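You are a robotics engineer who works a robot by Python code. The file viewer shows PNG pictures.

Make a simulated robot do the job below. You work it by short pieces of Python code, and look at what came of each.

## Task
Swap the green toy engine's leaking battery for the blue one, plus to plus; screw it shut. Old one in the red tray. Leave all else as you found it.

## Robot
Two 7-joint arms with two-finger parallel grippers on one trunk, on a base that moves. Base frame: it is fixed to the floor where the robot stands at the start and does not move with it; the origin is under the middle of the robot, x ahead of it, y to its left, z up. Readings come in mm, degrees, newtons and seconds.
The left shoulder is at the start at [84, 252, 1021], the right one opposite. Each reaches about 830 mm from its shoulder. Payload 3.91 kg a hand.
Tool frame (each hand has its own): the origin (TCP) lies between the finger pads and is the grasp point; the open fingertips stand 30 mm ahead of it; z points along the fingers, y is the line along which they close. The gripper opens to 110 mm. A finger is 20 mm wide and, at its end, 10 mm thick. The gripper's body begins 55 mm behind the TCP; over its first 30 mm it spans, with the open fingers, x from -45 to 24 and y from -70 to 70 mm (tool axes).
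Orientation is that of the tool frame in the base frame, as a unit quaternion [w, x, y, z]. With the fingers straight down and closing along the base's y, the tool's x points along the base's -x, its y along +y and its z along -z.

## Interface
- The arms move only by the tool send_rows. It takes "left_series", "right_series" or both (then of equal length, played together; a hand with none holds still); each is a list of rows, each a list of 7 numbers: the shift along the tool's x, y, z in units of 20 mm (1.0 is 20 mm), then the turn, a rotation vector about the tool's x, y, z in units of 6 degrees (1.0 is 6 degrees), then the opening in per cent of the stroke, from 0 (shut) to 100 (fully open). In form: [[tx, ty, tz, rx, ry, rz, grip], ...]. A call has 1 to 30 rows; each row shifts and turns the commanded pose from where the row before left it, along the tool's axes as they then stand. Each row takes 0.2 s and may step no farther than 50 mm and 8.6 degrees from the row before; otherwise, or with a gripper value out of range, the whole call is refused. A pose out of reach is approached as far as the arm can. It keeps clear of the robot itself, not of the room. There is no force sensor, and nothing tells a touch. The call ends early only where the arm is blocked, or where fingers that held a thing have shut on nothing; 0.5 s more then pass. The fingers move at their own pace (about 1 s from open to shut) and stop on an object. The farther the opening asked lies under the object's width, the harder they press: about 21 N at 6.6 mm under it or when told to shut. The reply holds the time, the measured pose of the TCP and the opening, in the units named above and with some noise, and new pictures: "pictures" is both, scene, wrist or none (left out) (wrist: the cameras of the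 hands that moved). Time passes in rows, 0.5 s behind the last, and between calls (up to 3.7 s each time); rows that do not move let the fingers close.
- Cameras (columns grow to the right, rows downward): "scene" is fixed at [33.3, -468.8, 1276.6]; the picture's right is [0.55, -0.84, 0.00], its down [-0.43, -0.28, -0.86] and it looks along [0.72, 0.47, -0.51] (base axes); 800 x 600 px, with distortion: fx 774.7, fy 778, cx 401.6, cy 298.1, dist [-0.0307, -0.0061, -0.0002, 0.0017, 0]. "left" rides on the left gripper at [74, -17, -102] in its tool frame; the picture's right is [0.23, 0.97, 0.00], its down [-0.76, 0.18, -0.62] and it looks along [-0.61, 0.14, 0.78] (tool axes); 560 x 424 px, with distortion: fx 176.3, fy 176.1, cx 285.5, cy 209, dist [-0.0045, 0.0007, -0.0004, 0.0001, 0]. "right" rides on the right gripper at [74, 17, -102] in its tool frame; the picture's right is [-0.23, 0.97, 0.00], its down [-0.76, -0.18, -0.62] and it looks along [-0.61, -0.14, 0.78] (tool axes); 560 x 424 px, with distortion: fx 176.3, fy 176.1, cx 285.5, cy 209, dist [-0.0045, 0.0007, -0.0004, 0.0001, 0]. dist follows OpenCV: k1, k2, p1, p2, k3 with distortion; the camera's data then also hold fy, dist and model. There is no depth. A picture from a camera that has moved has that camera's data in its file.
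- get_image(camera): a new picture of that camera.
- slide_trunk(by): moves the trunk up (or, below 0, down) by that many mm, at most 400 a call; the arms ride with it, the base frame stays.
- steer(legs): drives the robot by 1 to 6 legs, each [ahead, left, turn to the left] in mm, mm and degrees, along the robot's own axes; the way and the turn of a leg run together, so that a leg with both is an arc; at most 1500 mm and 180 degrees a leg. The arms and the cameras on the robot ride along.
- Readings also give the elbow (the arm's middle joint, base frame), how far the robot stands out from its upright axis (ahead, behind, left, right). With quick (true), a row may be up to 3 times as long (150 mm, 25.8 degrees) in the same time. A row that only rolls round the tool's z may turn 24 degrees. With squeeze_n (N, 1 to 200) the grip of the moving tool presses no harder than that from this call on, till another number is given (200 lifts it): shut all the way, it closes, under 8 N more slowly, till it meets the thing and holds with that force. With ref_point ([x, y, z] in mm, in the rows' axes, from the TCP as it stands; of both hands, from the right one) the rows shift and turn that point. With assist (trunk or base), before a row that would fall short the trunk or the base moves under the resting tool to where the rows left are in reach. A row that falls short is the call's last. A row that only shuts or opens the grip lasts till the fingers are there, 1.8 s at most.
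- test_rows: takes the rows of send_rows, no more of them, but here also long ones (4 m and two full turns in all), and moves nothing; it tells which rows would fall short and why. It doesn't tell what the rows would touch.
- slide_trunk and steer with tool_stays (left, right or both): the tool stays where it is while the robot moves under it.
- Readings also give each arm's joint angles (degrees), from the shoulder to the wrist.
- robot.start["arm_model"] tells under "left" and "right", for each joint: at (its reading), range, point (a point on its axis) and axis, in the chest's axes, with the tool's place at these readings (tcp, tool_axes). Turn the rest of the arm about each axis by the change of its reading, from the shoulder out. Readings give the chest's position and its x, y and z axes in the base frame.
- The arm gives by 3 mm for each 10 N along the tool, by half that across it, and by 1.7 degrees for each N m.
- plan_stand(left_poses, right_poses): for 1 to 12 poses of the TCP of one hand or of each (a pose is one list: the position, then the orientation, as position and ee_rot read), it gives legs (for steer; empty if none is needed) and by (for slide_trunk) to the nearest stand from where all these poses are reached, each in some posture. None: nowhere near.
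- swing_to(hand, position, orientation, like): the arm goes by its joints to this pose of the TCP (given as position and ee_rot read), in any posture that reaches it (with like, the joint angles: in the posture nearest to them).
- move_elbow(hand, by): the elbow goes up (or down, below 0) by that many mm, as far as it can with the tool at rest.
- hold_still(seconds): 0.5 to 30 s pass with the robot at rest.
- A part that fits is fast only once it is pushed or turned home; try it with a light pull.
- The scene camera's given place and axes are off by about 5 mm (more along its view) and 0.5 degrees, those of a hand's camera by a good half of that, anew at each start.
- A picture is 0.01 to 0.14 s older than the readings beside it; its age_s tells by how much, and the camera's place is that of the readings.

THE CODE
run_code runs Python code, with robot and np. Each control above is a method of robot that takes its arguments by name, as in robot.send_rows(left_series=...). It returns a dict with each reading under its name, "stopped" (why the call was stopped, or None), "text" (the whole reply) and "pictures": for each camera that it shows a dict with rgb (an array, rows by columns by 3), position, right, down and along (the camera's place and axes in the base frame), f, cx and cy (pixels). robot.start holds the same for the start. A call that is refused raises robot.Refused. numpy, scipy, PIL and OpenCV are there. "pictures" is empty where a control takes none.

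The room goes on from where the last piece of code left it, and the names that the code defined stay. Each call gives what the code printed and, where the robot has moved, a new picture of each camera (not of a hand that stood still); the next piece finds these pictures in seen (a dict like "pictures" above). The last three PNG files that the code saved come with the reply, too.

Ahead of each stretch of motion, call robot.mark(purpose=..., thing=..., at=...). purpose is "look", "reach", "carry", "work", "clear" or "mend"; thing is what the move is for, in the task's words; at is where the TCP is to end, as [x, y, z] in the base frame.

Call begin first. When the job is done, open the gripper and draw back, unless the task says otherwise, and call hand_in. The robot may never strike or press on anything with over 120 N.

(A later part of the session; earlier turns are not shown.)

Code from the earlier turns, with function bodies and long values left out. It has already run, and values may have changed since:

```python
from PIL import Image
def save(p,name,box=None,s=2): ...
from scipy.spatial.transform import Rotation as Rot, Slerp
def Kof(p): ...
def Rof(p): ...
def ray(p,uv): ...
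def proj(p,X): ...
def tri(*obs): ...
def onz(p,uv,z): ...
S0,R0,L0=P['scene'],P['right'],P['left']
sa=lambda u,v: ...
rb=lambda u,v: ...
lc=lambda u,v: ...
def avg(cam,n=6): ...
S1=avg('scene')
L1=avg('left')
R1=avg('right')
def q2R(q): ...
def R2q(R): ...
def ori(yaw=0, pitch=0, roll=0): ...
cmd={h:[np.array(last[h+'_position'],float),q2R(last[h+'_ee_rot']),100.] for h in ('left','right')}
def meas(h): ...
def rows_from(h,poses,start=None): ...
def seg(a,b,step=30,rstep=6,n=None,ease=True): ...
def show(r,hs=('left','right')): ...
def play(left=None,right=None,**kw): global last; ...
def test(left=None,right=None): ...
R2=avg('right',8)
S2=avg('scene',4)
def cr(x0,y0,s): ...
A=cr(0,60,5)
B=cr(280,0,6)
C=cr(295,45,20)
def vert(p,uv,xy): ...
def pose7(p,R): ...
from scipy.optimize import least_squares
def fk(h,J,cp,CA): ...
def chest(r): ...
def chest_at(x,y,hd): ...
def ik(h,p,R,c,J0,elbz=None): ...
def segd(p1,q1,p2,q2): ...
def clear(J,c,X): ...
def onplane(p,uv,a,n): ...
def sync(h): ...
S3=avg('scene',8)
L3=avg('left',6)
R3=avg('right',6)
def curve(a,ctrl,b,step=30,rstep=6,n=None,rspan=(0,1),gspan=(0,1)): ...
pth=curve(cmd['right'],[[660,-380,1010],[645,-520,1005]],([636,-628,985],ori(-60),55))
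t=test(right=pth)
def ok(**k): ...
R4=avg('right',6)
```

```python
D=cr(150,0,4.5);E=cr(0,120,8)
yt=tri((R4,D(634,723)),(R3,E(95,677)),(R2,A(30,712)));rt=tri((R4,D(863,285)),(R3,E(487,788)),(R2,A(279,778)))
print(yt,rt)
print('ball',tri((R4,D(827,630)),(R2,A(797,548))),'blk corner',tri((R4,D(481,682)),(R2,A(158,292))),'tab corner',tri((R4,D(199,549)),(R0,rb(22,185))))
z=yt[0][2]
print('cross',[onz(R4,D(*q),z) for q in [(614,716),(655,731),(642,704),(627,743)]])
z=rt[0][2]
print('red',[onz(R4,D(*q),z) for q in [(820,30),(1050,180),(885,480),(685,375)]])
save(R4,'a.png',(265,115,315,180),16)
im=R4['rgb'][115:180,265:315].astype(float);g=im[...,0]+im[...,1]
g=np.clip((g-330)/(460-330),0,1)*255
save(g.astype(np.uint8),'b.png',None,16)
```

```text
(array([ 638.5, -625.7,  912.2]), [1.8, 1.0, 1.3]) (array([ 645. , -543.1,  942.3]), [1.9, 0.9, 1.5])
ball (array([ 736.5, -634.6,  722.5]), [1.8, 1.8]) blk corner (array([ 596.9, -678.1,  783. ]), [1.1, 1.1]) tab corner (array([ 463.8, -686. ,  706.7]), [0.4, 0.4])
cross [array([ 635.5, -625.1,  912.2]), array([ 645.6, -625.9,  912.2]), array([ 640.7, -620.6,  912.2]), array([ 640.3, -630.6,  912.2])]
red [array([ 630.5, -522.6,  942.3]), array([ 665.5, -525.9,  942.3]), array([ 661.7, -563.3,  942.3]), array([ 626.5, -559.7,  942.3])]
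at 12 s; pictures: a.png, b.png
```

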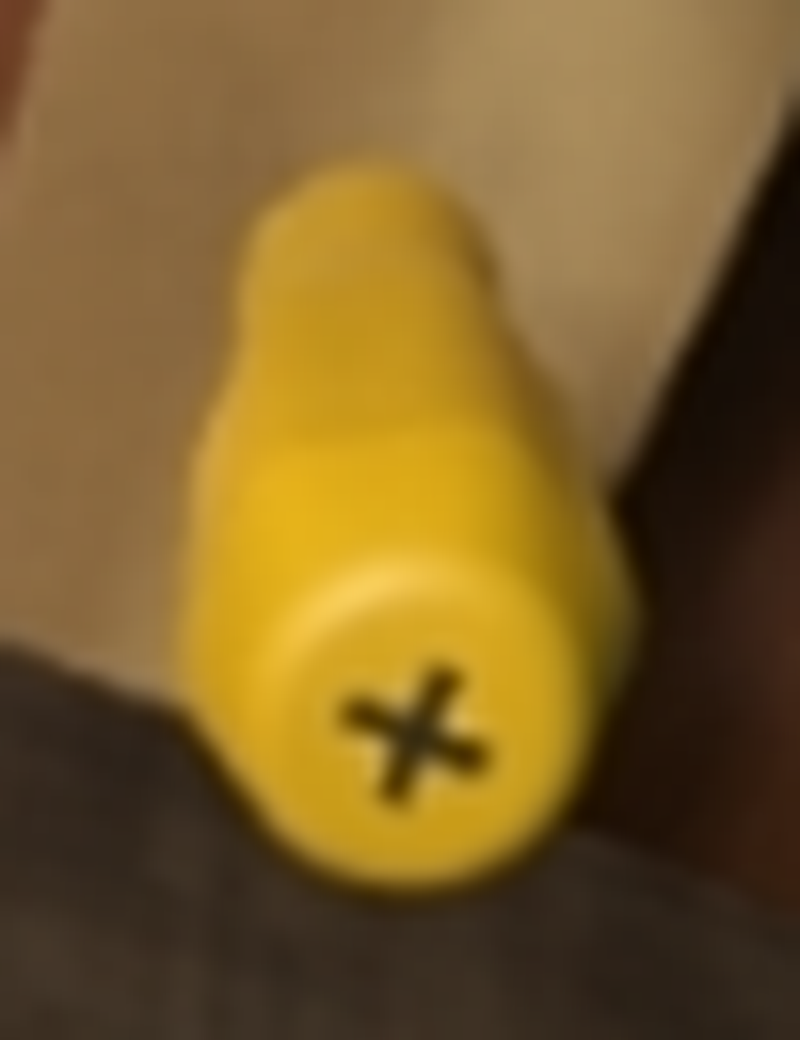

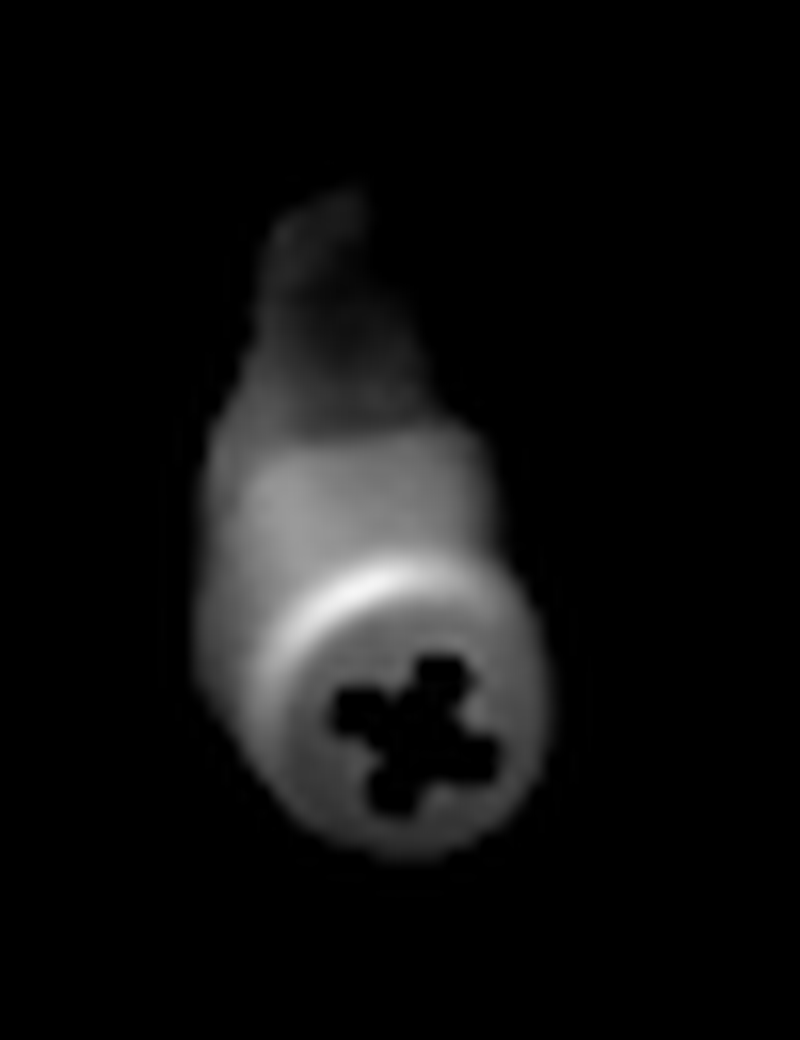

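```python
F=cr(90,0,6);G=cr(560,415,12);Sx=cr(410,310,6);S2c=cr(480,380,4);Lx=cr(0,140,8)
for p in (S0,S1,S2,S3):p['cam']='scene'
for p in (R0,R1,R2,R3,R4):p['cam']='right'
for p in (L0,L1,L3):p['cam']='left'
OBS={
'bat':[(S0,sa(136,333)),(R0,rb(1082,194)),(L0,lc(886,360)),(L3,F(1171,168))],
'peg':[(S1,Sx(266,365)),(L0,lc(802,450)),(L3,F(994,626))],
'screw':[(R0,rb(676,334)),(L1,Lx(862,475)),(R2,C(345,400)),(S3,G(473,327))],
'chim':[(S1,Sx(946,372)),(L1,Lx(858,690)),(R2,B(505,424)),(L3,F(208,628))],
'tube':[(S2,S2c(1121,276)),(R2,A(1030,279))],
'roofNR':[(S1,Sx(308,226)),(R2,B(1310,70)),(L3,F(790,470))],
'roofNF':[(R2,B(980,124)),(L3,F(518,455))],
'roofFF':[(R2,B(813,565)),(L3,F(603,815))],
'roofFR':[(R2,B(1070,535)),(L3,F(835,827)),(S1,Sx(497,85))],
'ytop':[(R4,cr(265,115,16)(416,737)),(R3,E(95,677)),(R2,A(30,712))],
'rtop':[(R4,D(863,285)),(R3,E(487,788)),(R2,A(279,778))],
'ball':[(R4,D(827,630)),(R2,A(797,548))],
'ballhole':[(R4,D(835,646)),(R2,A(777,576)),(R3,E(1257,451))],
'blk':[(R4,D(481,682)),(R2,A(158,292)),(R3,E(277,11))],
'plNF':[(S3,G(497,570)),(R2,B(124,256)),(L3,F(113,445)),(L1,Lx(788,378))],
'plFF':[(S3,G(742,290)),(R2,B(132,520))],
'signBR':[(R2,B(793,768)),(L3,F(1072,1026))],
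'bluedot':[(S0,sa(366,52)),(R2,B(1103,865)),(L3,(307,193))],
'dome':[(S1,Sx(748,395)),(R2,B(670,370)),(L3,F(468,625))],
}
CAL={c:np.zeros(6) for c in ('scene','left','right')}
def fix(p,cal=None):
    x=(cal or CAL)[p['cam']];R=Rof(p);q=dict(p)
    q['position']=np.array(p['position'])+R@x[:3]
    R2_=R@Rot.from_rotvec(np.radians(x[3:])).as_matrix()
    q['right'],q['down'],q['along']=R2_.T;return q
EXTRA=[]
def ba(verbose=True):
    global CAL,PT
    names=list(OBS);X0=np.concatenate([tri(*OBS[n])[0] for n in names])
    def f(x):
        cal={'scene':x[:6],'left':x[6:12],'right':x[12:18]}
        e=[*(x[:6]/[4,4,7,.4,.4,.4]),*(x[6:12]/[2,2,3,.25,.25,.25]),*(x[12:18]/[2,2,3,.25,.25,.25])]
        fx={}
        for i,n in enumerate(names):
            for p,uv in OBS[n]:
                if id(p) not in fx: fx[id(p)]=fix(p,cal)
                e+=list((proj(fx[id(p)],x[18+3*i:21+3*i])[0]-uv)/0.5)
        for g in EXTRA:e+=list(g(cal))
        return np.array(e)
    s=least_squares(f,np.r_[CAL['scene'],CAL['left'],CAL['right'],X0],loss='soft_l1',x_scale='jac',max_nfev=30)
    x=s.x;CAL={'scene':x[:6],'left':x[6:12],'right':x[12:18]}
    sd=np.sqrt(np.diag(np.linalg.inv(s.jac.T@s.jac)))
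    PT={n:x[18+3*i:21+3*i] for i,n in enumerate(names)}
    for i,c in enumerate(CAL):print(c,np.round(CAL[c],2).tolist(),np.round(sd[6*i:6*i+6],2).tolist())
    if verbose:
        for i,n in enumerate(names):print(n,PT[n],sd[18+3*i:21+3*i],[round(float(np.linalg.norm(proj(fix(p),PT[n])[0]-uv)),1) for p,uv in OBS[n]])
ba()
Z=cr(265,115,16)
print([onz(fix(R4),Z(*q),897) for q in [(280,450),(490,425),(175,660),(640,610)]])
```

```text
scene [-1.03, 4.68, 7.33, 0.3, -0.09, -0.13] [2.91, 4.16, 3.85, 0.28, 0.2, 0.24]
left [-0.93, 0.21, 1.14, 0.16, 0.29, -0.19] [1.76, 1.65, 2.03, 0.23, 0.19, 0.19]
right [0.68, 3.11, -0.38, -0.15, 0.33, -0.29] [1.46, 1.91, 1.81, 0.19, 0.19, 0.2]
bat [579.1 -89.6 766.5] [1.8 1.8 2.7] [0.5, 0.7, 0.5, 0.1]
peg [ 650.4 -132.8  767.3] [1.8 1.8 2.8] [0.3, 0.3, 0.3]
screw [ 632.7 -307.9  761.3] [1.6 1.4 2.9] [0.1, 0.5, 0.1, 0.3]
chim [ 637.  -265.   825.4] [1.5 1.4 2.6] [0.8, 0.8, 0.5, 0.2]
tube [ 643.5 -446.   810.5] [1.6 1.5 3.1] [0.0, 0.1]
roofNR [ 620.2 -155.6  823.6] [1.6 1.6 2.5] [0.2, 0.4, 0.9]
roofNF [ 615.8 -200.2  823.3] [1.6 1.5 2.6] [0.3, 0.5]
roofFF [ 671.7 -206.6  824.7] [1.6 1.5 2.6] [0.4, 0.5]
roofFR [ 676.7 -161.6  824.5] [1.6 1.6 2.6] [0.4, 0.1, 0.8]
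ytop [ 642.7 -628.1  913.8] [1.8 1.6 3.1] [0.1, 0.9, 0.9]
rtop [ 648.5 -544.7  944.1] [1.8 0.9 2.7] [0.0, 1.0, 1.1]
ball [ 741.7 -636.7  722.2] [3.3 2.2 4.9] [0.2, 0.2]
ballhole [ 741.9 -637.6  741.5] [3.2 2.2 4.6] [0.1, 0.5, 0.6]
blk [ 601.1 -680.3  785.9] [1.8 2.4 4.5] [0.1, 1.2, 1.2]
plNF [ 609.8 -318.8  757.6] [1.6 1.4 2.9] [0.2, 0.1, 0.2, 0.4]
plFF [ 653.8 -323.6  757.2] [1.7 1.5 3.1] [0.0, 0.0]
signBR [ 772.  -131.3  722.8] [2.2 2.  3.6] [0.2, 0.3]
bluedot [800.8 -57.5 763.3] [2.4 2.2 3.3] [0.3, 0.2, 0.3]
dome [ 640.8 -229.9  805.2] [1.6 1.5 2.6] [0.1, 0.3, 0.2]
[array([ 630.4, -618.3,  897. ]), array([ 643.3, -612.6,  897. ]), array([ 627.5, -634.4,  897. ]), array([ 657.4, -621.5,  897. ])]
at 12 s; pictures: none, as the robot has not moved
```

```python
from PIL import ImageDraw
def overlay(p,name,box,s,lines=(),pts=(),gain=1):
    im=Image.fromarray(np.clip(255*(p['rgb']/255.)**(1/gain),0,255).astype(np.uint8)).crop(box);im=im.resize((int(im.width*s),int(im.height*s)),Image.BICUBIC);d=ImageDraw.Draw(im)
    T=lambda uv:[((u-box[0]+.5)*s-.5,(v-box[1]+.5)*s-.5) for u,v in uv]
    for uv,c in lines:d.line(T(uv),fill=c,width=1)
    for uv,c in pts:
        for u,v in T(uv):d.line([(u-5,v),(u+5,v)],fill=c);d.line([(u,v-5),(u,v+5)],fill=c)
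    im.save(name)
def fingers(h,w):
    p,R=meas(h);out=[]
    for sg in (-1,1):
        y=sg*w/2
        out.append(p+R.apply([[10,y,-30],[10,y,30],[-10,y,30],[-10,y,-30]]))
        out.append(p+R.apply([[10,y,30],[10,y+10*sg,30],[10,y+10*sg,10]]))
    return out
overlay(R4,'a.png',(195,145,385,250),7,[(proj(R4,X),'red') for X in fingers('right',60)]+[(proj(fix(R4),X),'yellow') for X in fingers('right',60)],gain=1.5)
overlay(L3,'b.png',(140,140,410,270),5,[(proj(L3,X),'red') for X in fingers('left',110)]+[(proj(fix(L3),X),'yellow') for X in fingers('left',110)],gain=1.5)
```

```text
at 12 s; pictures: a.png, b.png
```

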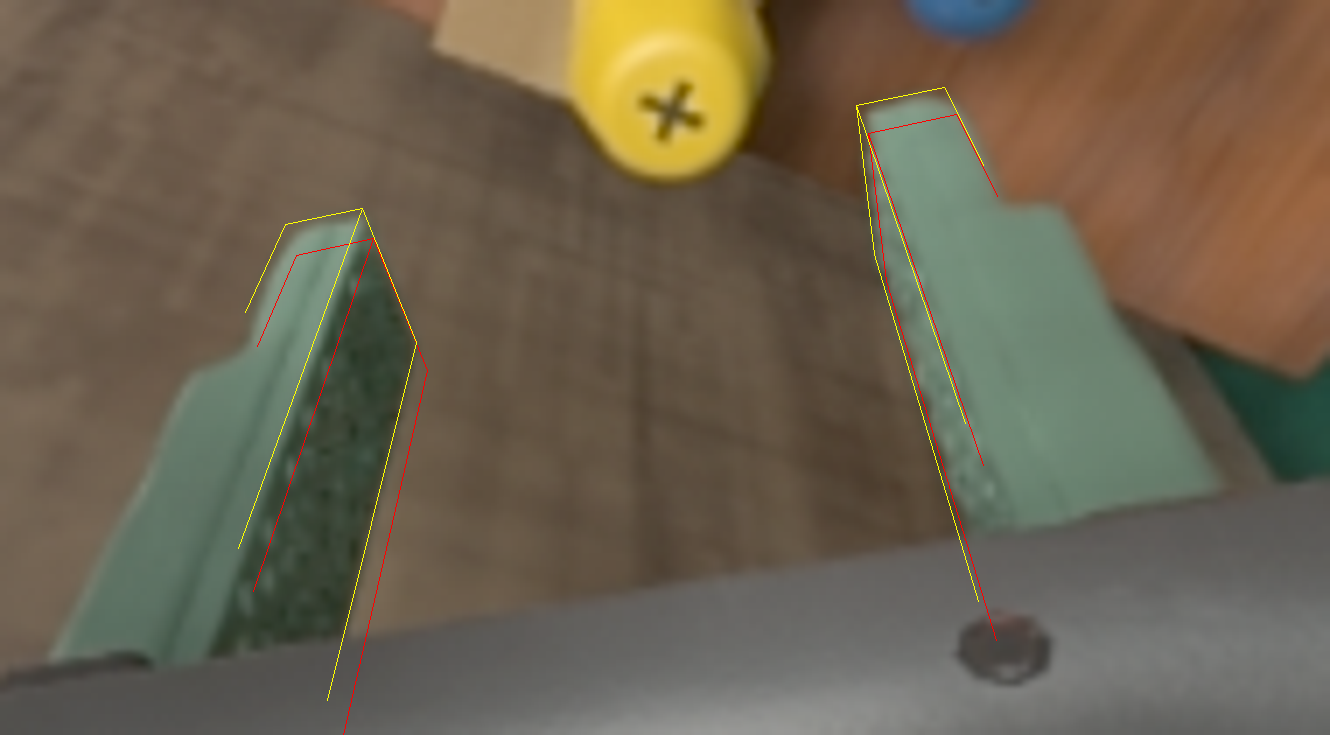

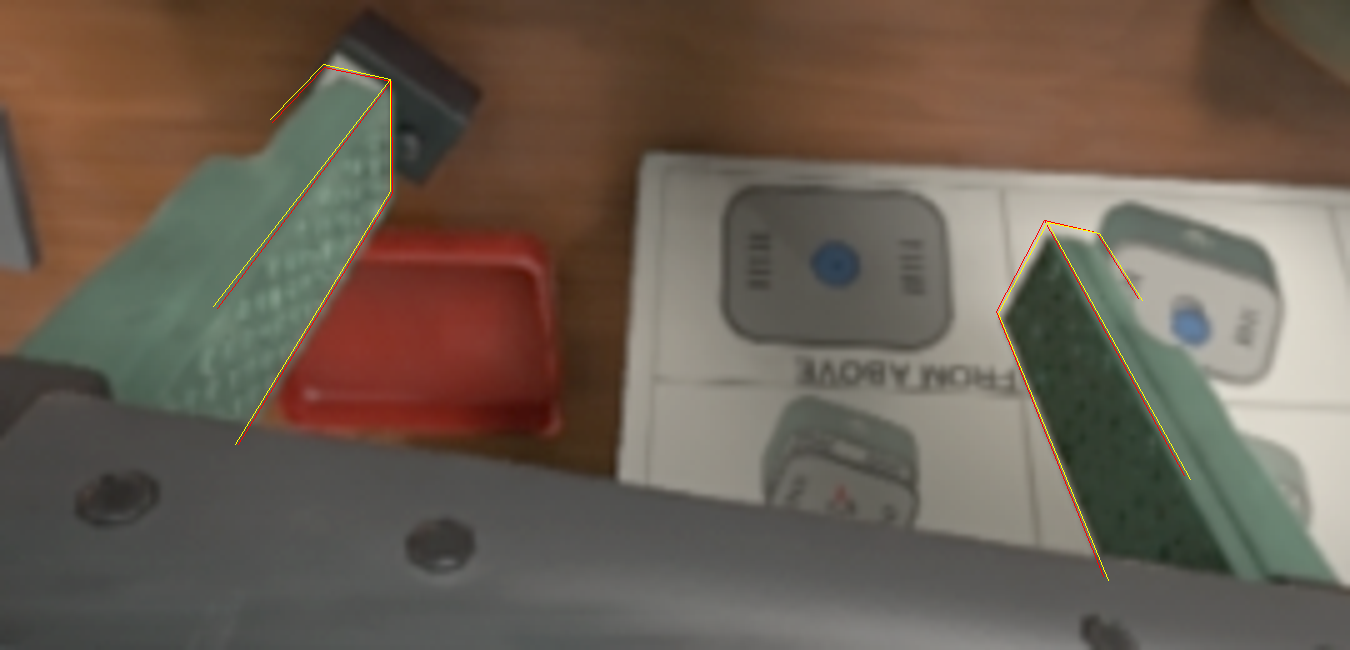

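```python
_avg=avg
def look(cam,n=5):
    p=_avg(cam,n);p['cam']=cam;return p
sync('right')
pth=curve(cmd['right'],[[642.5,-628,960]],([642.5,-628,930],ori(-96.5),42),rstep=6.2)
r=play(right=pth)
R5=look('right')
print(tri((fix(R4),Z(416,737)),(fix(R2),A(30,712))),proj(fix(R5),PT['ytop']))
overlay(R5,'a.png',(215,110,365,250),7,[(proj(fix(R5),X),'yellow') for X in fingers('right',r['right_gripper_width'])],[(proj(fix(R5),PT['ytop']),'red')])
```

```text
t 13.1 stopped None
  right [ 641.8 -627.   931.5] err [-0.7  1.   1.5] rot err [-0.3  0.   0. ] w 48.1 J [-6.4, 121.2, 33.0, 78.7, 114.9, -83.2, 86.8] elb [344.7, -549.5, 1145.8]
(array([ 642.8, -628.5,  912.8]), [0.2, 0.2]) [[284.  185.9]]
at 13 s; pictures: scene, right, a.png
```

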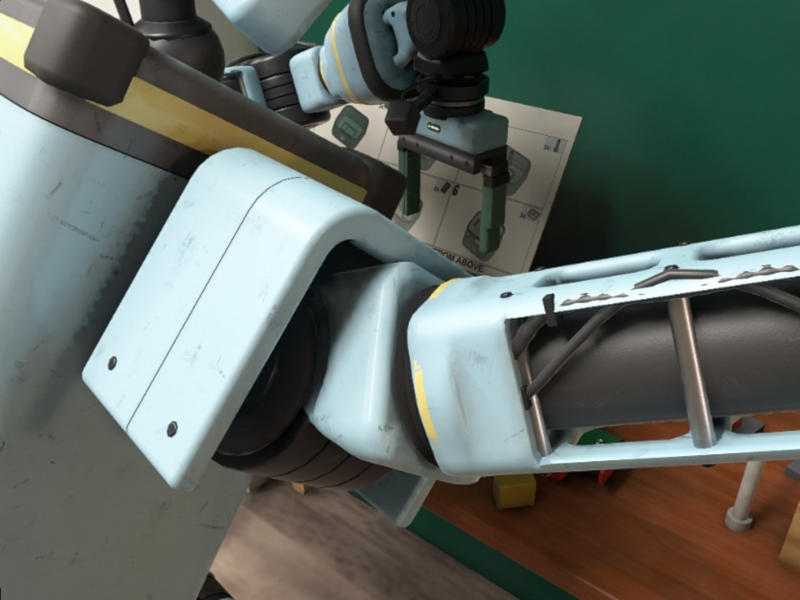

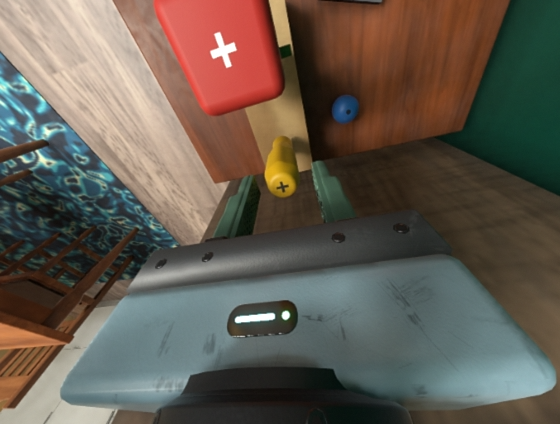

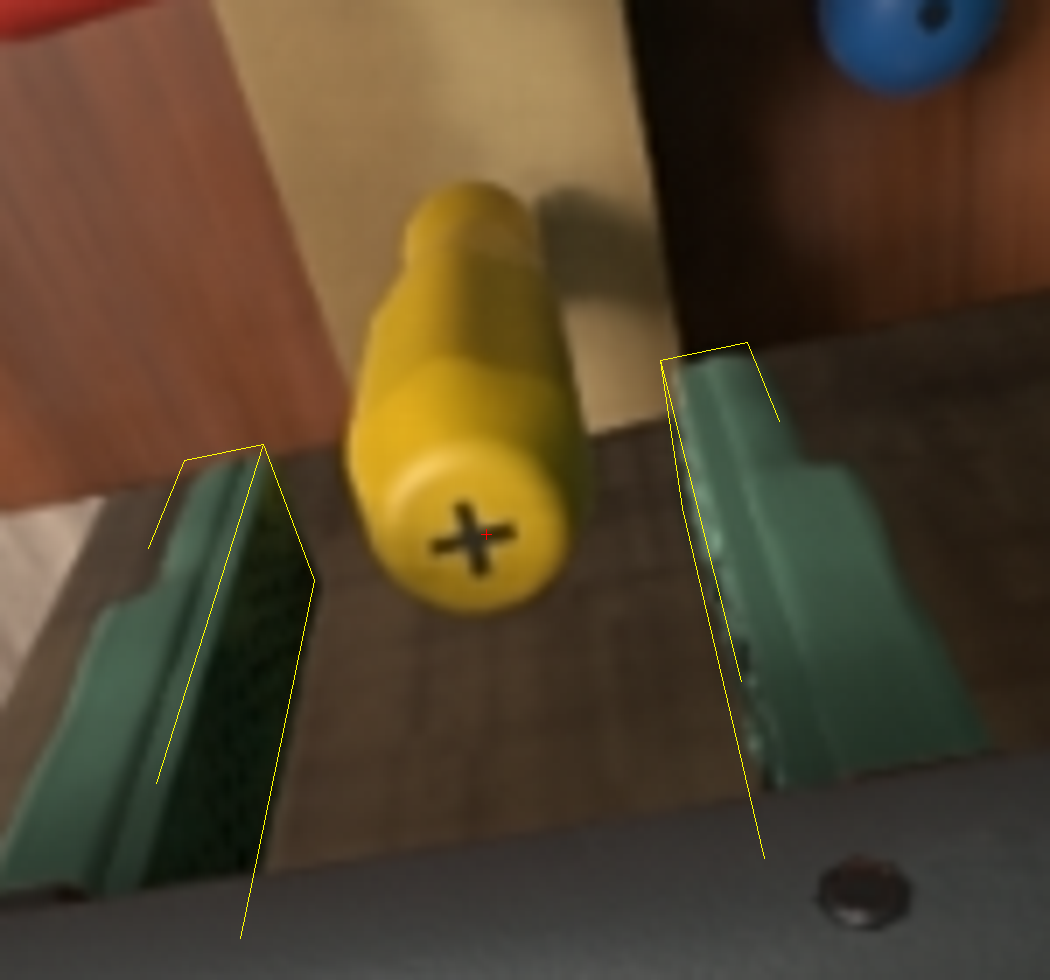

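```python
Z5=cr(215,110,7)
OBS['ytop'].append((R5,Z5(473,539)));OBS['ballhole'].append((R5,Z5(934,13)))
def centroid(p,box,fn):
    im=p['rgb'][box[1]:box[3],box[0]:box[2]].astype(float);w=np.clip(fn(im),0,None)
    yy,xx=np.mgrid[box[1]:box[3],box[0]:box[2]];return ((w*xx).sum()/w.sum(),(w*yy).sum()/w.sum())
c5=centroid(R5,(205,28,242,72),lambda im:im[...,2]-130);print(c5)
OBS['rtop'].append((R5,c5))
def fingerobs(p,h,pts,sig=0.7):
    pp,R=meas(h);X=pp+R.apply([a for a,b in pts]);uv=np.array([b for a,b in pts])
    return lambda cal:((proj(fix(p,cal),X)-uv)/[sig,2*sig]).ravel()
EXTRA.append(fingerobs(R5,'right',[([0,-24.05,30],Z5(297,515)),([0,24.05,30],Z5(683,438))]))
ba(False)
for n in ('ytop','rtop','screw','bat','blk'):print(n,PT[n],[round(float(np.linalg.norm(proj(fix(p),PT[n])[0]-uv)),1) for p,uv in OBS[n]])
y=PT['ytop']
print('ferrule',vert(fix(R5),Z5(472,183),y[:2]+[1,10]),vert(fix(R3),E(600,172),y[:2]+[-10,2]),'hex',vert(fix(R3),E(310,325),y[:2]+[-14,5]),vert(fix(R3),E(20,520),y[:2]+[-14,5]))
print('hole',onz(fix(R3),E(755,160),PT['blk'][2]))
```

```text
(np.float64(222.69473209196275), np.float64(49.608897016910504))
scene [-1.36, 3.86, 5.1, 0.17, -0.1, -0.17] [2.93, 3.52, 3.5, 0.24, 0.2, 0.24]
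left [-1.35, -0.5, 0.42, 0.32, 0.25, -0.25] [1.44, 1.25, 1.66, 0.23, 0.19, 0.19]
right [0.25, 3.11, -1.61, -0.04, 0.24, -0.45] [0.53, 0.98, 1.12, 0.14, 0.15, 0.12]
ytop [ 641.2 -626.4  916.2] [0.4, 0.9, 0.9, 0.2]
rtop [ 647.  -543.9  946. ] [0.2, 0.8, 1.3, 0.1]
screw [ 631.  -308.7  761.4] [0.1, 0.6, 0.1, 0.3]
bat [577.3 -90.3 766.5] [0.5, 0.8, 0.7, 0.1]
blk [ 599.6 -678.3  789.7] [0.1, 1.2, 1.2]
ferrule [ 642.7 -616.6  815.1] [ 627.6 -625.   817.5] hex [ 624.1 -621.9  867.7] [ 625.  -621.7  907.2]
hole [ 638.5 -631.2  789.7]
at 13 s; pictures: none, as the robot has not moved
```

```python
Ry=ori(-96.5);PY=np.array([641.2,-626.6,885])
pth=seg(cmd['right'],(PY,Ry,40),step=12)
r=play(right=pth)
print(meas('right')[1].apply([0,0,100]))
```

```text
t 14.3 stopped None
  right [ 640.3 -626.7  886.4] err [-0.9 -0.1  1.4] rot err [-0.3  0.   0. ] w 44.9 J [-9.8, 119.6, 31.7, 81.6, 113.1, -77.7, 88.1] elb [344.0, -554.1, 1132.6]
[  -0.    -0.6 -100. ]
at 14 s; pictures: scene, right
```

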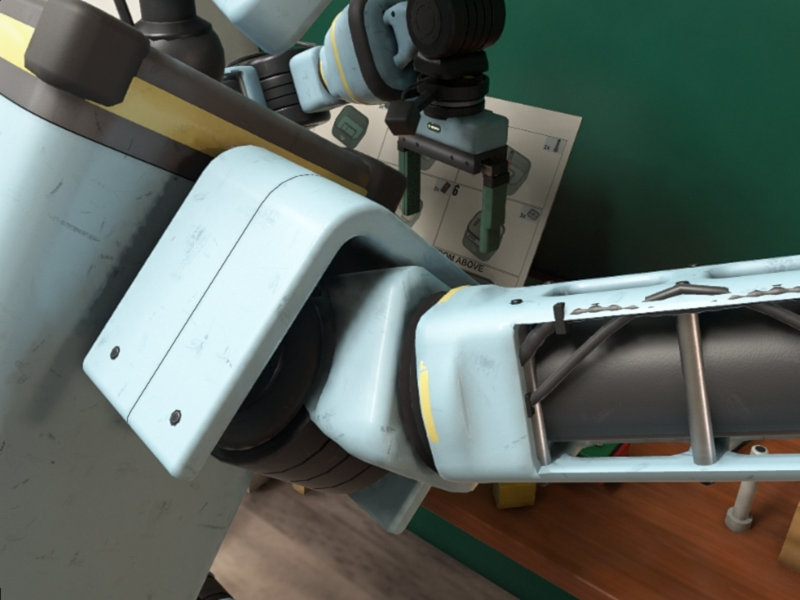

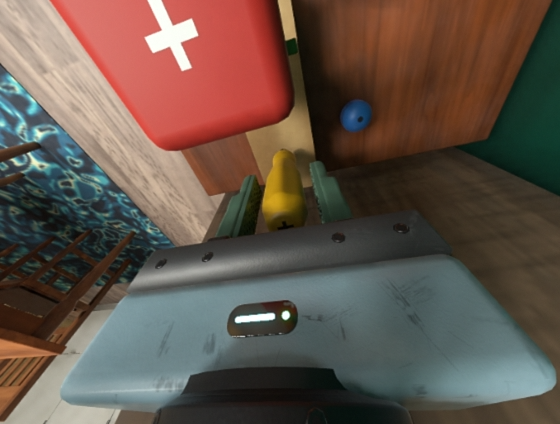

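```python
R6=look('right')
sync('right');PY=np.array([641.2,-626.6,886.])
r=play(right=[(PY,Ry,30),(PY,Ry,0)])
R7=look('right');grip_pose_Y=meas('right')
if 22<r['right_gripper_width']<31:
    robot.mark(purpose="carry",thing="yellow screwdriver to the engine's screw",at=[631,-309,925])
    r=play(right=seg(cmd['right'],(PY+[0,0,80],Ry,0),step=16))
    R8=look('right')
    save(R8,'a.png',(235,90,335,240),7)
```

```text
t 15.1 stopped None
  right [ 640.5 -627.2  886.5] err [-0.7 -0.6  0.5] rot err [0.  0.2 0.2] w 27.2 J [-10.1, 119.8, 31.8, 81.1, 113.5, -77.8, 87.7] elb [346.9, -554.2, 1131.6]
t 16.4 stopped None
  right [ 642.5 -627.4  967.7] err [ 1.3 -0.8  1.7] rot err [ 0.2 -0.2  0. ] w 27.2 J [-4.0, 122.8, 33.8, 75.6, 116.9, -87.3, 85.1] elb [346.2, -545.3, 1157.0]
at 16 s; pictures: scene, right, a.png
```

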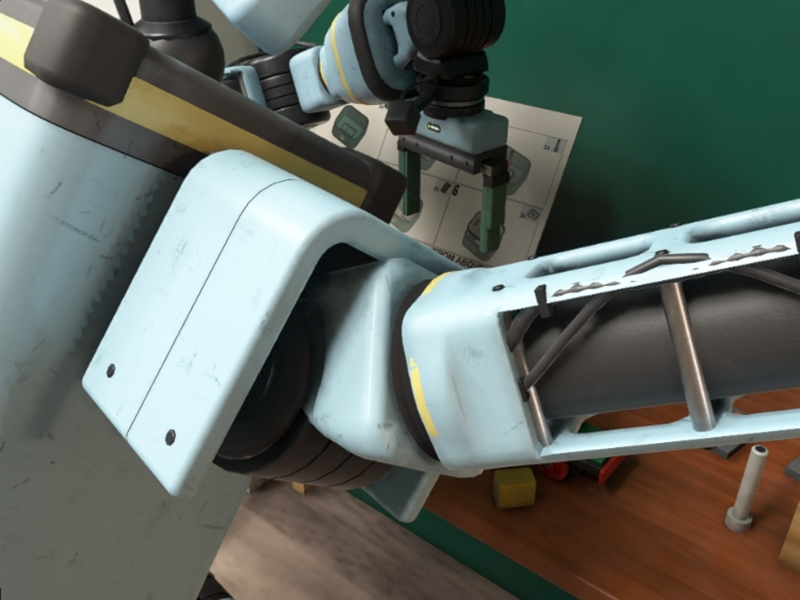

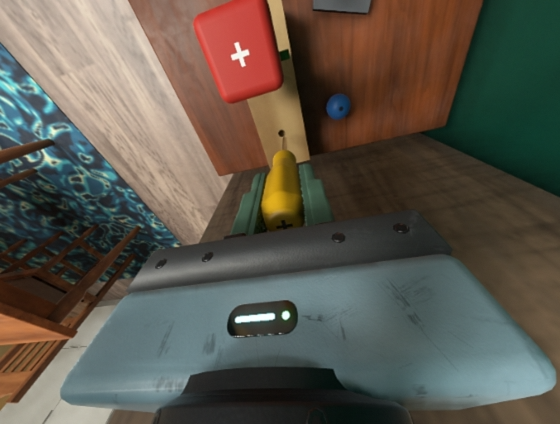

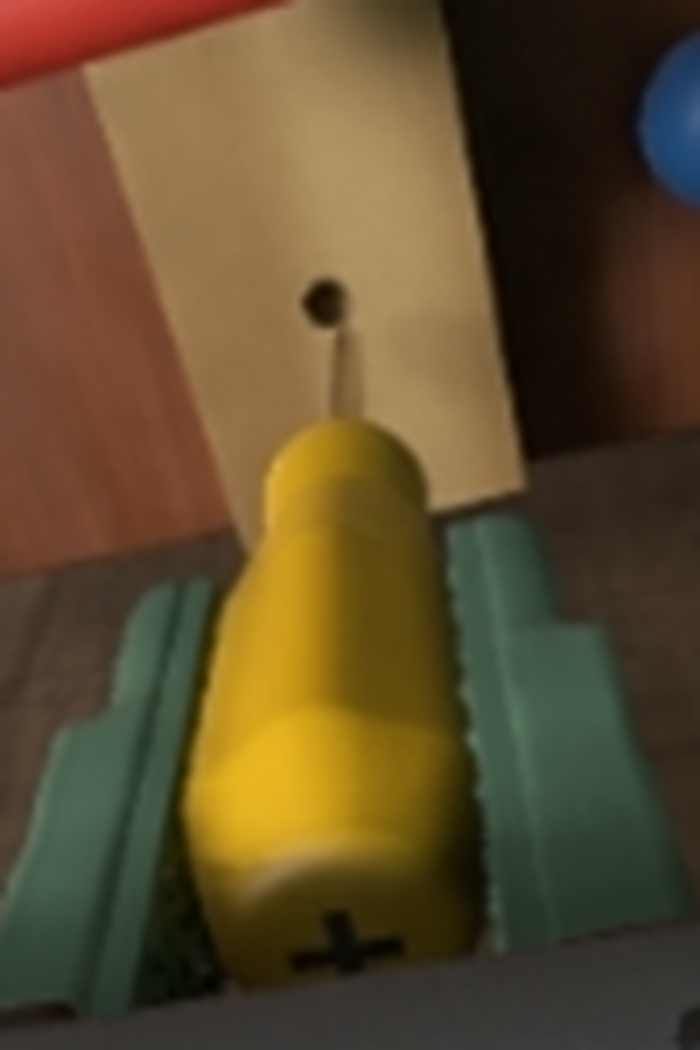

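```python
Z8=cr(235,90,7)
def intool(h,p,uv):
    pp,R=meas(h);o,d=ray(fix(p),uv);return R.inv().apply(o-pp),R.inv().apply(d)
o,d=intool('right',R8,Z8(345,322))
for z in (135,145,155,165):print(o+d*(z-o[2])/d[2])
hole_uv=Z8(325,302)
print('hole',[onz(fix(R8),hole_uv,z) for z in (780,785,790)],tri((fix(R8),hole_uv),(fix(R3),E(752,155))))
OBS['ballhole'].append((R6,(360,118.3)))
ax=(PT['peg']-PT['screw']);print('engine axis',np.degrees(np.arctan2(ax[0],ax[1])),PT['peg'],PT['screw'],PT['chim'],PT['dome'],[PT[k] for k in ('roofNR','roofNF','roofFF','roofFR')])
EY=-6.4
eu=np.array([np.cos(np.radians(EY)),np.sin(np.radians(EY)),0]);ev=np.array([-eu[1],eu[0],0]);ez=np.array([0,0,1.])
EO=np.array([*PT['screw'][:2],0])
toE=lambda X:np.array([np.dot(X-EO,eu),np.dot(X-EO,ev),X[2]])
fromE=lambda a,b,z:EO+a*eu+b*ev+z*ez
for k in ('peg','chim','dome','roofNR','roofNF','roofFF','roofFR','plNF','plFF','bat'):print(k,toE(PT[k]))
for nm,p,uv in [('cab rear near',L3,F(868,485)),('cab rear far',L3,F(891,735)),('cab front near',R2,B(760,128)),('cab front far',R2,B(720,480)),('boil front near',R2,B(338,222)),('boil front far',R2,B(325,505)),('plate rear near',L3,F(1060,512)),('plate rear far',L3,F(1062,728)),('cab S rear',S1,Sx(313,540)),('cab S front',S1,Sx(500,628)),('boil S',S1,Sx(850,785))]:
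    print(nm,toE(onz(fix(p),uv,755.5)))
```

```text
[  7.1   0.  135. ]
[  4.4  -0.7 145. ]
[  1.6  -1.4 155. ]
[ -1.2  -2.1 165. ]
hole [array([ 635.8, -628.2,  780. ]), array([ 636.3, -627. ,  785. ]), array([ 636.8, -625.8,  790. ])] (array([ 636.9, -624.9,  794.6]), [0.5, 0.5])
engine axis 5.7169614692477655 [ 648.6 -133.5  767.2] [ 631.  -308.7  761.4] [ 635.4 -265.7  825.5] [ 639.1 -230.6  805.3] [array([ 618.5, -156.2,  823.6]), array([ 614.2, -200.8,  823.4]), array([ 670.1, -207.2,  824.7]), array([ 675.1, -162.2,  824.4])]
peg [ -2.1 176.1 767.2]
chim [ -0.4  43.3 825.5]
dome [ -0.7  78.5 805.3]
roofNR [-29.5 150.2 823.6]
roofNF [-28.8 105.3 823.4]
roofFF [ 27.5 105.3 824.7]
roofFR [ 27.5 150.5 824.4]
plNF [-21.6 -13.4 757.8]
plFF [ 22.8 -13.4 757.3]
bat [-77.8 211.1 766.5]
cab rear near [-25.4 147.6 755.5]
cab rear far [ 25.4 147.7 755.5]
cab front near [-26.5 108.  755.5]
cab front far [ 30.5 121.4 755.5]
boil front near [-21.9  29.  755.5]
boil front far [ 25.3  31.1 755.5]
plate rear near [-23.4 189.8 755.5]
plate rear far [ 20.9 190.4 755.5]
cab S rear [-26.3 147.7 755.5]
cab S front [-25.4 108.3 755.5]
boil S [-22.3  40.4 755.5]
at 16 s; pictures: none, as the robot has not moved
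```

```python
HOLE=np.array([636.5,-626.4,787.])
EY=-5.9
def setE(o,yaw):
    global EO,EY,eu,ev
    EY=yaw;eu=np.array([np.cos(np.radians(EY)),np.sin(np.radians(EY)),0]);ev=np.array([-eu[1],eu[0],0]);EO=np.array([o[0],o[1],0.])
setE(PT['screw'],-5.9)
RL=ori(EY-90,50);PLg=fromE(0.3,135,790);PLpre=PLg-RL.apply([0,0,55])
sync('left');sync('right')
pl=curve(cmd['left'],[PLpre-RL.apply([0,0,45])+[0,0,20]],(PLpre,RL,68),n=16,rspan=(0,0.95))
pr=curve(cmd['right'],[[535,-625,985],[575,-380,990]],(fromE(0,0,761+157+20),ori(EY-90),0),n=16)
print([np.round(p[0]) for p in pr]);print([np.round(p[0]) for p in pl])
if ok(left=pl,right=pr):
    robot.mark(purpose="carry",thing="yellow screwdriver to the engine's screw (left hand goes to steady the engine)",at=list(map(float,pr[-1][0])))
    r=play(left=pl,right=pr)
```

```text
[array([ 629., -626.,  970.]), array([ 613., -619.,  973.]), array([ 598., -605.,  976.]), array([ 587., -585.,  978.]), array([ 580., -561.,  979.]), array([ 576., -534.,  980.]), array([ 575., -506.,  979.]), array([ 577., -477.,  978.]), array([ 580., -449.,  976.]), array([ 586., -421.,  972.]), array([ 592., -395.,  968.]), array([ 600., -371.,  963.]), array([ 608., -350.,  957.]), array([ 616., -332.,  951.]), array([ 624., -319.,  944.]), array([ 631., -309.,  938.])]
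[array([688., -96., 937.]), array([685., -96., 932.]), array([682., -96., 925.]), array([678., -97., 918.]), array([674., -99., 910.]), array([ 670., -100.,  901.]), array([ 666., -102.,  892.]), array([ 663., -105.,  883.]), array([ 660., -108.,  874.]), array([ 657., -111.,  865.]), array([ 655., -115.,  856.]), array([ 653., -119.,  848.]), array([ 651., -123.,  841.]), array([ 650., -126.,  835.]), array([ 650., -130.,  829.]), array([ 650., -133.,  825.])]
every row is in reach
t 18.4 stopped stopped in row 9 (right hand): the held thing left the tool; the commanded pose is now the measured one
  left [ 661.4 -105.7  879.3] err [11.8 26.8 53.9] rot err [20.2 13.3 33.1] w 90.0 J [116.1, 24.6, -77.1, 127.5, 70.6, -79.9, 59.3] elb [755.0, 263.7, 981.1]
  right [ 580.7 -467.1  976.1] err [ -50.3 -158.4   38.1] rot err [-0.3 -0.2 -0. ] w 0.0 J [13.4, 115.1, 33.4, 114.9, 115.0, -88.9, 116.3] elb [279.6, -550.0, 1157.6]
t: 18.4
left_position: [661.4, -105.7, 879.3]
left_ee_rot: [0.169, 0.472, 0.845, -0.186]
left_gripper_width: 90.0
left_joint angles: [116.1, 24.6, -77.1, 127.5, 70.6, -79.9, 59.3]
left_elbow: [755.0, 263.7, 981.1]
right_position: [580.7, -467.1, 976.1]
right_ee_rot: [0.003, 0.743, 0.67, 0.0]
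right_gripper_width: 0.0
right_joint angles: [13.4, 115.1, 33.4, 114.9, 115.0, -88.9, 116.3]
right_elbow: [279.6, -550.0, 1157.6]
left joints allow a turn about the tool's z of: [240.0, -130.0]
right joints allow a turn about the tool's z of: [70.0, -290.0]
trunk travel left (down, up): [-282.0, 232.0]
robot x, y, heading: [273.1, 24.8, -15.8]
stands out: [487.0, 318.0, 430.0, 625.0]
chest position: [339.1, 4.7, 1032.7]
chest axes: [[0.7915, -0.2279, -0.5672], [0.2764, 0.9611, -0.0005], [0.5452, -0.1564, 0.8236]]
stopped in row 9 (right hand): the held thing left the tool; the commanded pose is now the measured one
at 18 s; pictures: scene, right, left
```

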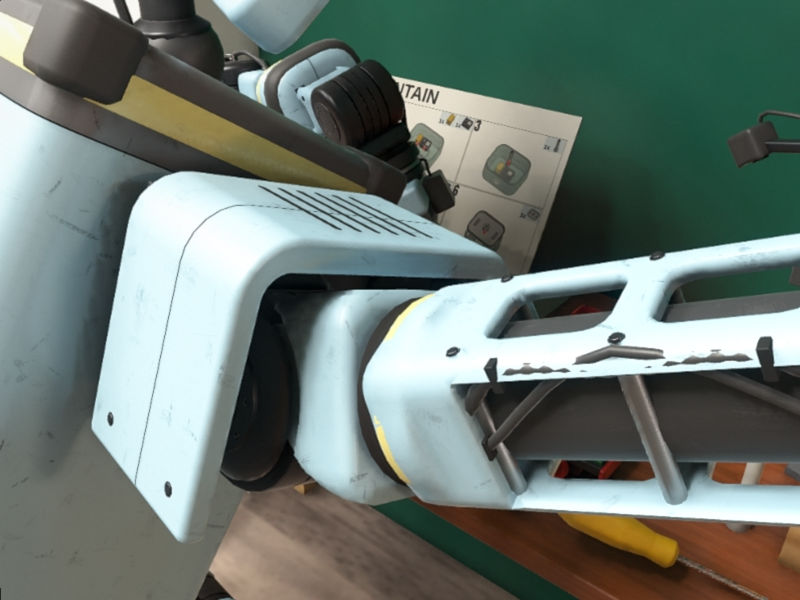

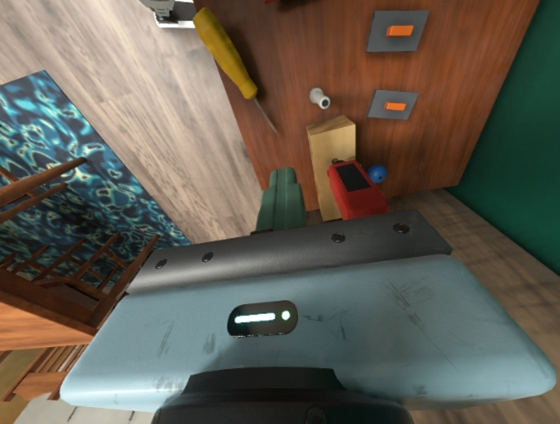

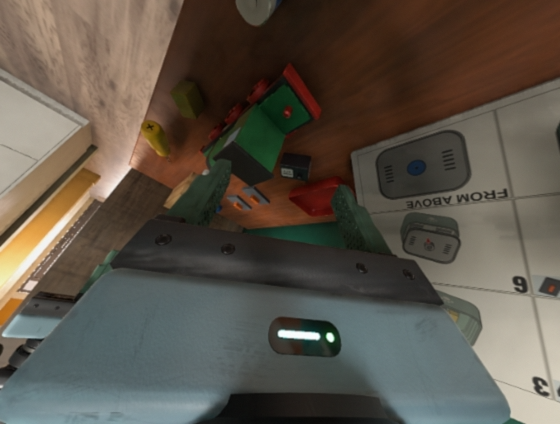

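```python
print([p[2] for p in pr])
sync('left');sync('right');cmd['left'][2]=82
R9=look('right');S9=look('scene');L9=look('left')
save(R9,'a.png',(140,0,440,230),4.5)
save(S9,'b.png',(500,440,800,600),4.5)
overlay(L9,'c.png',(110,0,370,220),5,gain=1.6)
print('tube',proj(fix(R9),PT['tube']),'rtop',proj(fix(R9),PT['rtop']),'blk',proj(fix(R9),PT['blk']),'ball',proj(fix(R9),PT['ball']),'peg',proj(fix(L9),PT['peg']))
```

```text
[np.float64(0.0), np.float64(0.0), np.float64(0.0), np.float64(0.0), np.float64(0.0), np.float64(0.0), np.float64(0.0), np.float64(0.0), np.float64(0.0), np.float64(0.0), np.float64(0.0), np.float64(0.0), np.float64(0.0), np.float64(0.0), np.float64(0.0), np.float64(0.0)]
tube [[324.7 102. ]] rtop [[369.2 221.5]] blk [[323.4 220.7]] ball [[376.7 173. ]] peg [[287.5 113.6]]
at 20 s; pictures: a.png, b.png, c.png
```

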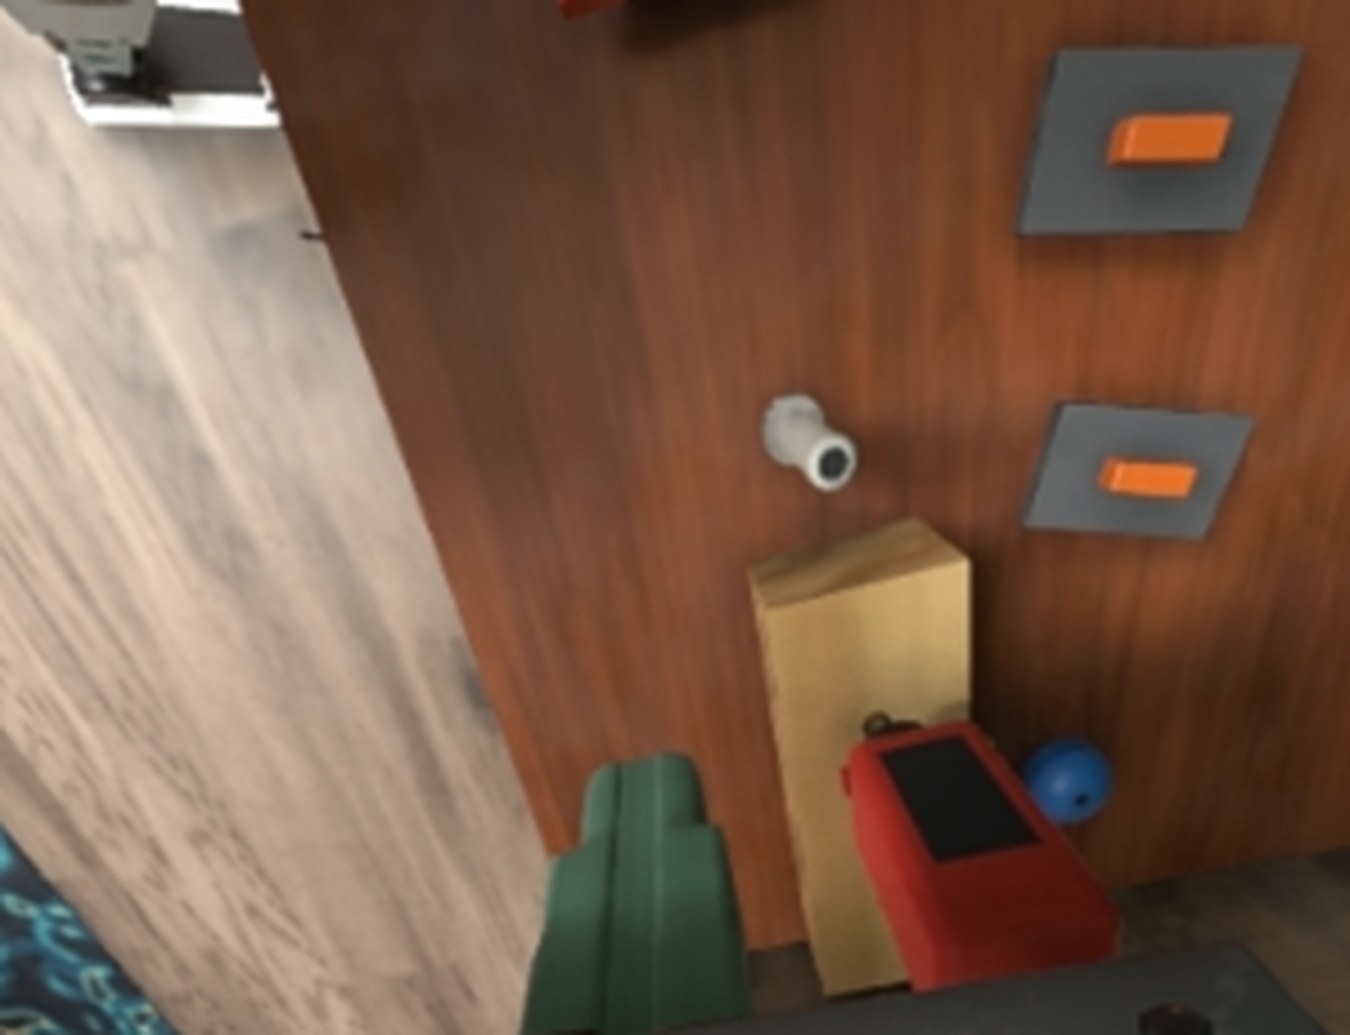

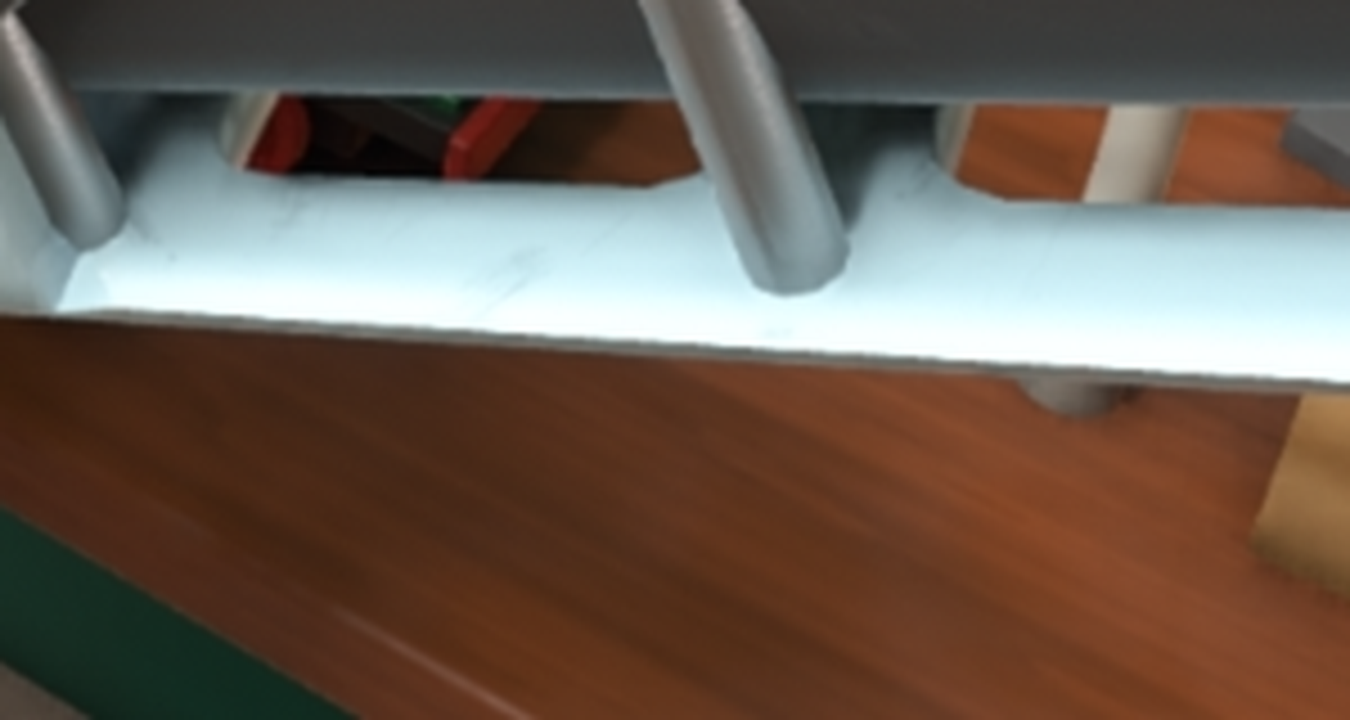

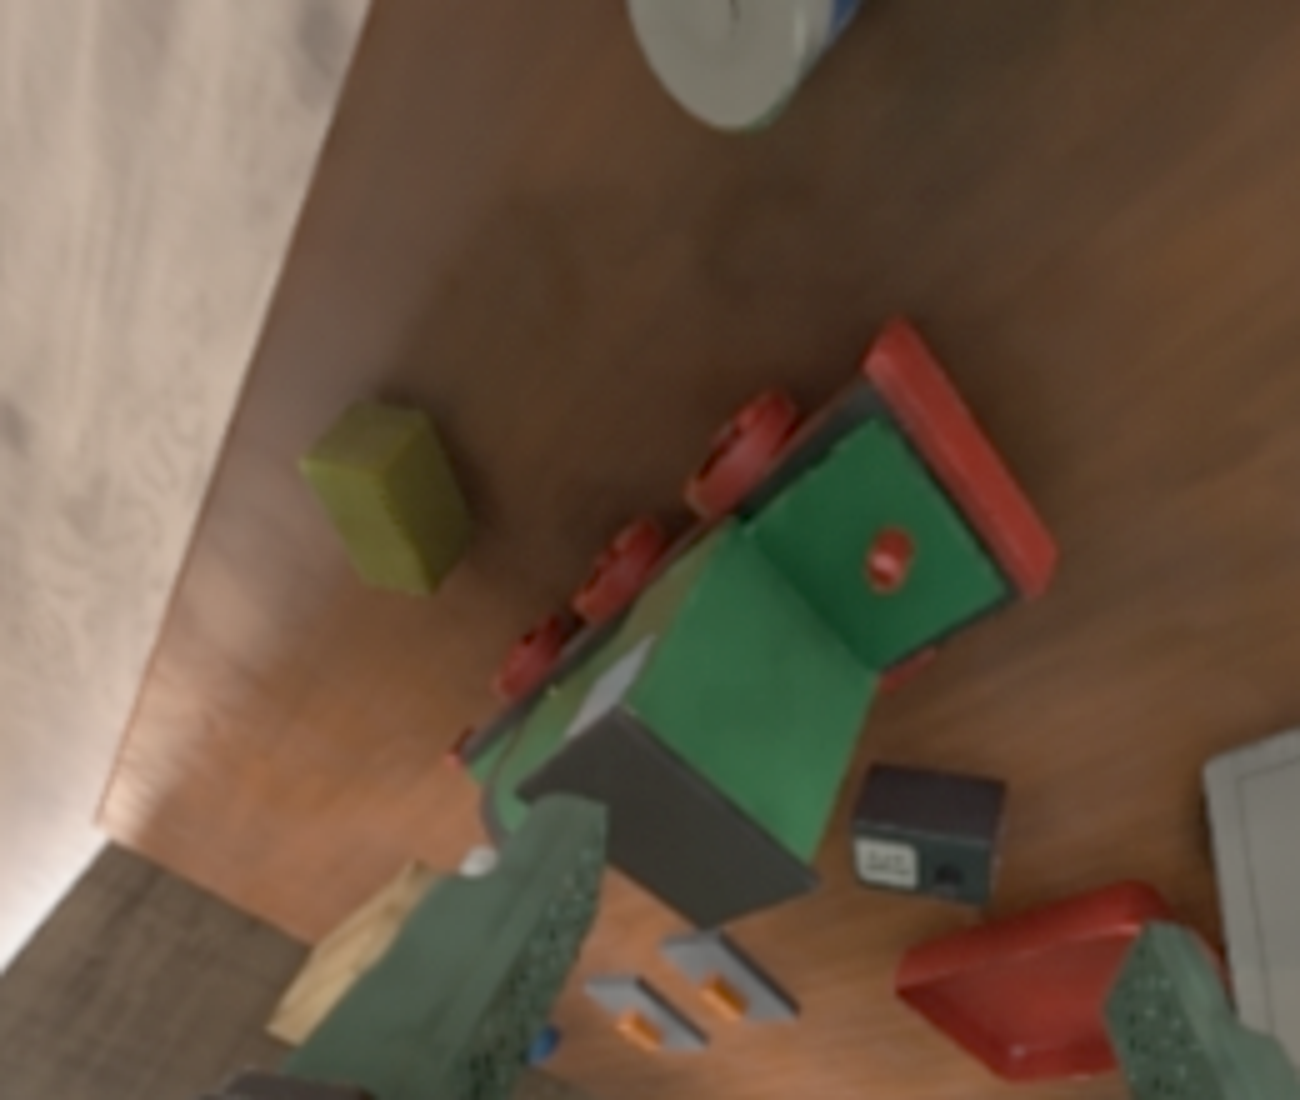

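```python
Z9=cr(140,0,4.5)
print('tip',onz(fix(R9),Z9(302,236),3),onz(fix(R9),Z9(326,237),5))
print('base',[onz(fix(R9),Z9(*q),z) for q in [(90,125),(278,122)] for z in (0,100,200)])
print('table edge',[onz(fix(R9),Z9(*q),715) for q in [(240,0),(550,855)]])
save(R9,'a.png',(130,0,250,90),10)
save(R9,'b.png',None,2.4)
overlay(L9,'c.png',(0,0,560,424),2.4,gain=1.4)
```

```text
tip [ 281.7 -229.4    3. ] [ 305.  -238.1    5. ]
base [array([134.7, -95.4,   0. ]), array([ 178.1, -123.3,  100. ]), array([ 221.4, -151.1,  200. ]), array([ 306.6, -151.3,    0. ]), array([ 334.1, -173.9,  100. ]), array([ 361.6, -196.6,  200. ])]
table edge [array([ 507.7, -287.5,  715. ]), array([ 475.2, -599.8,  715. ])]
at 20 s; pictures: a.png, b.png, c.png
```

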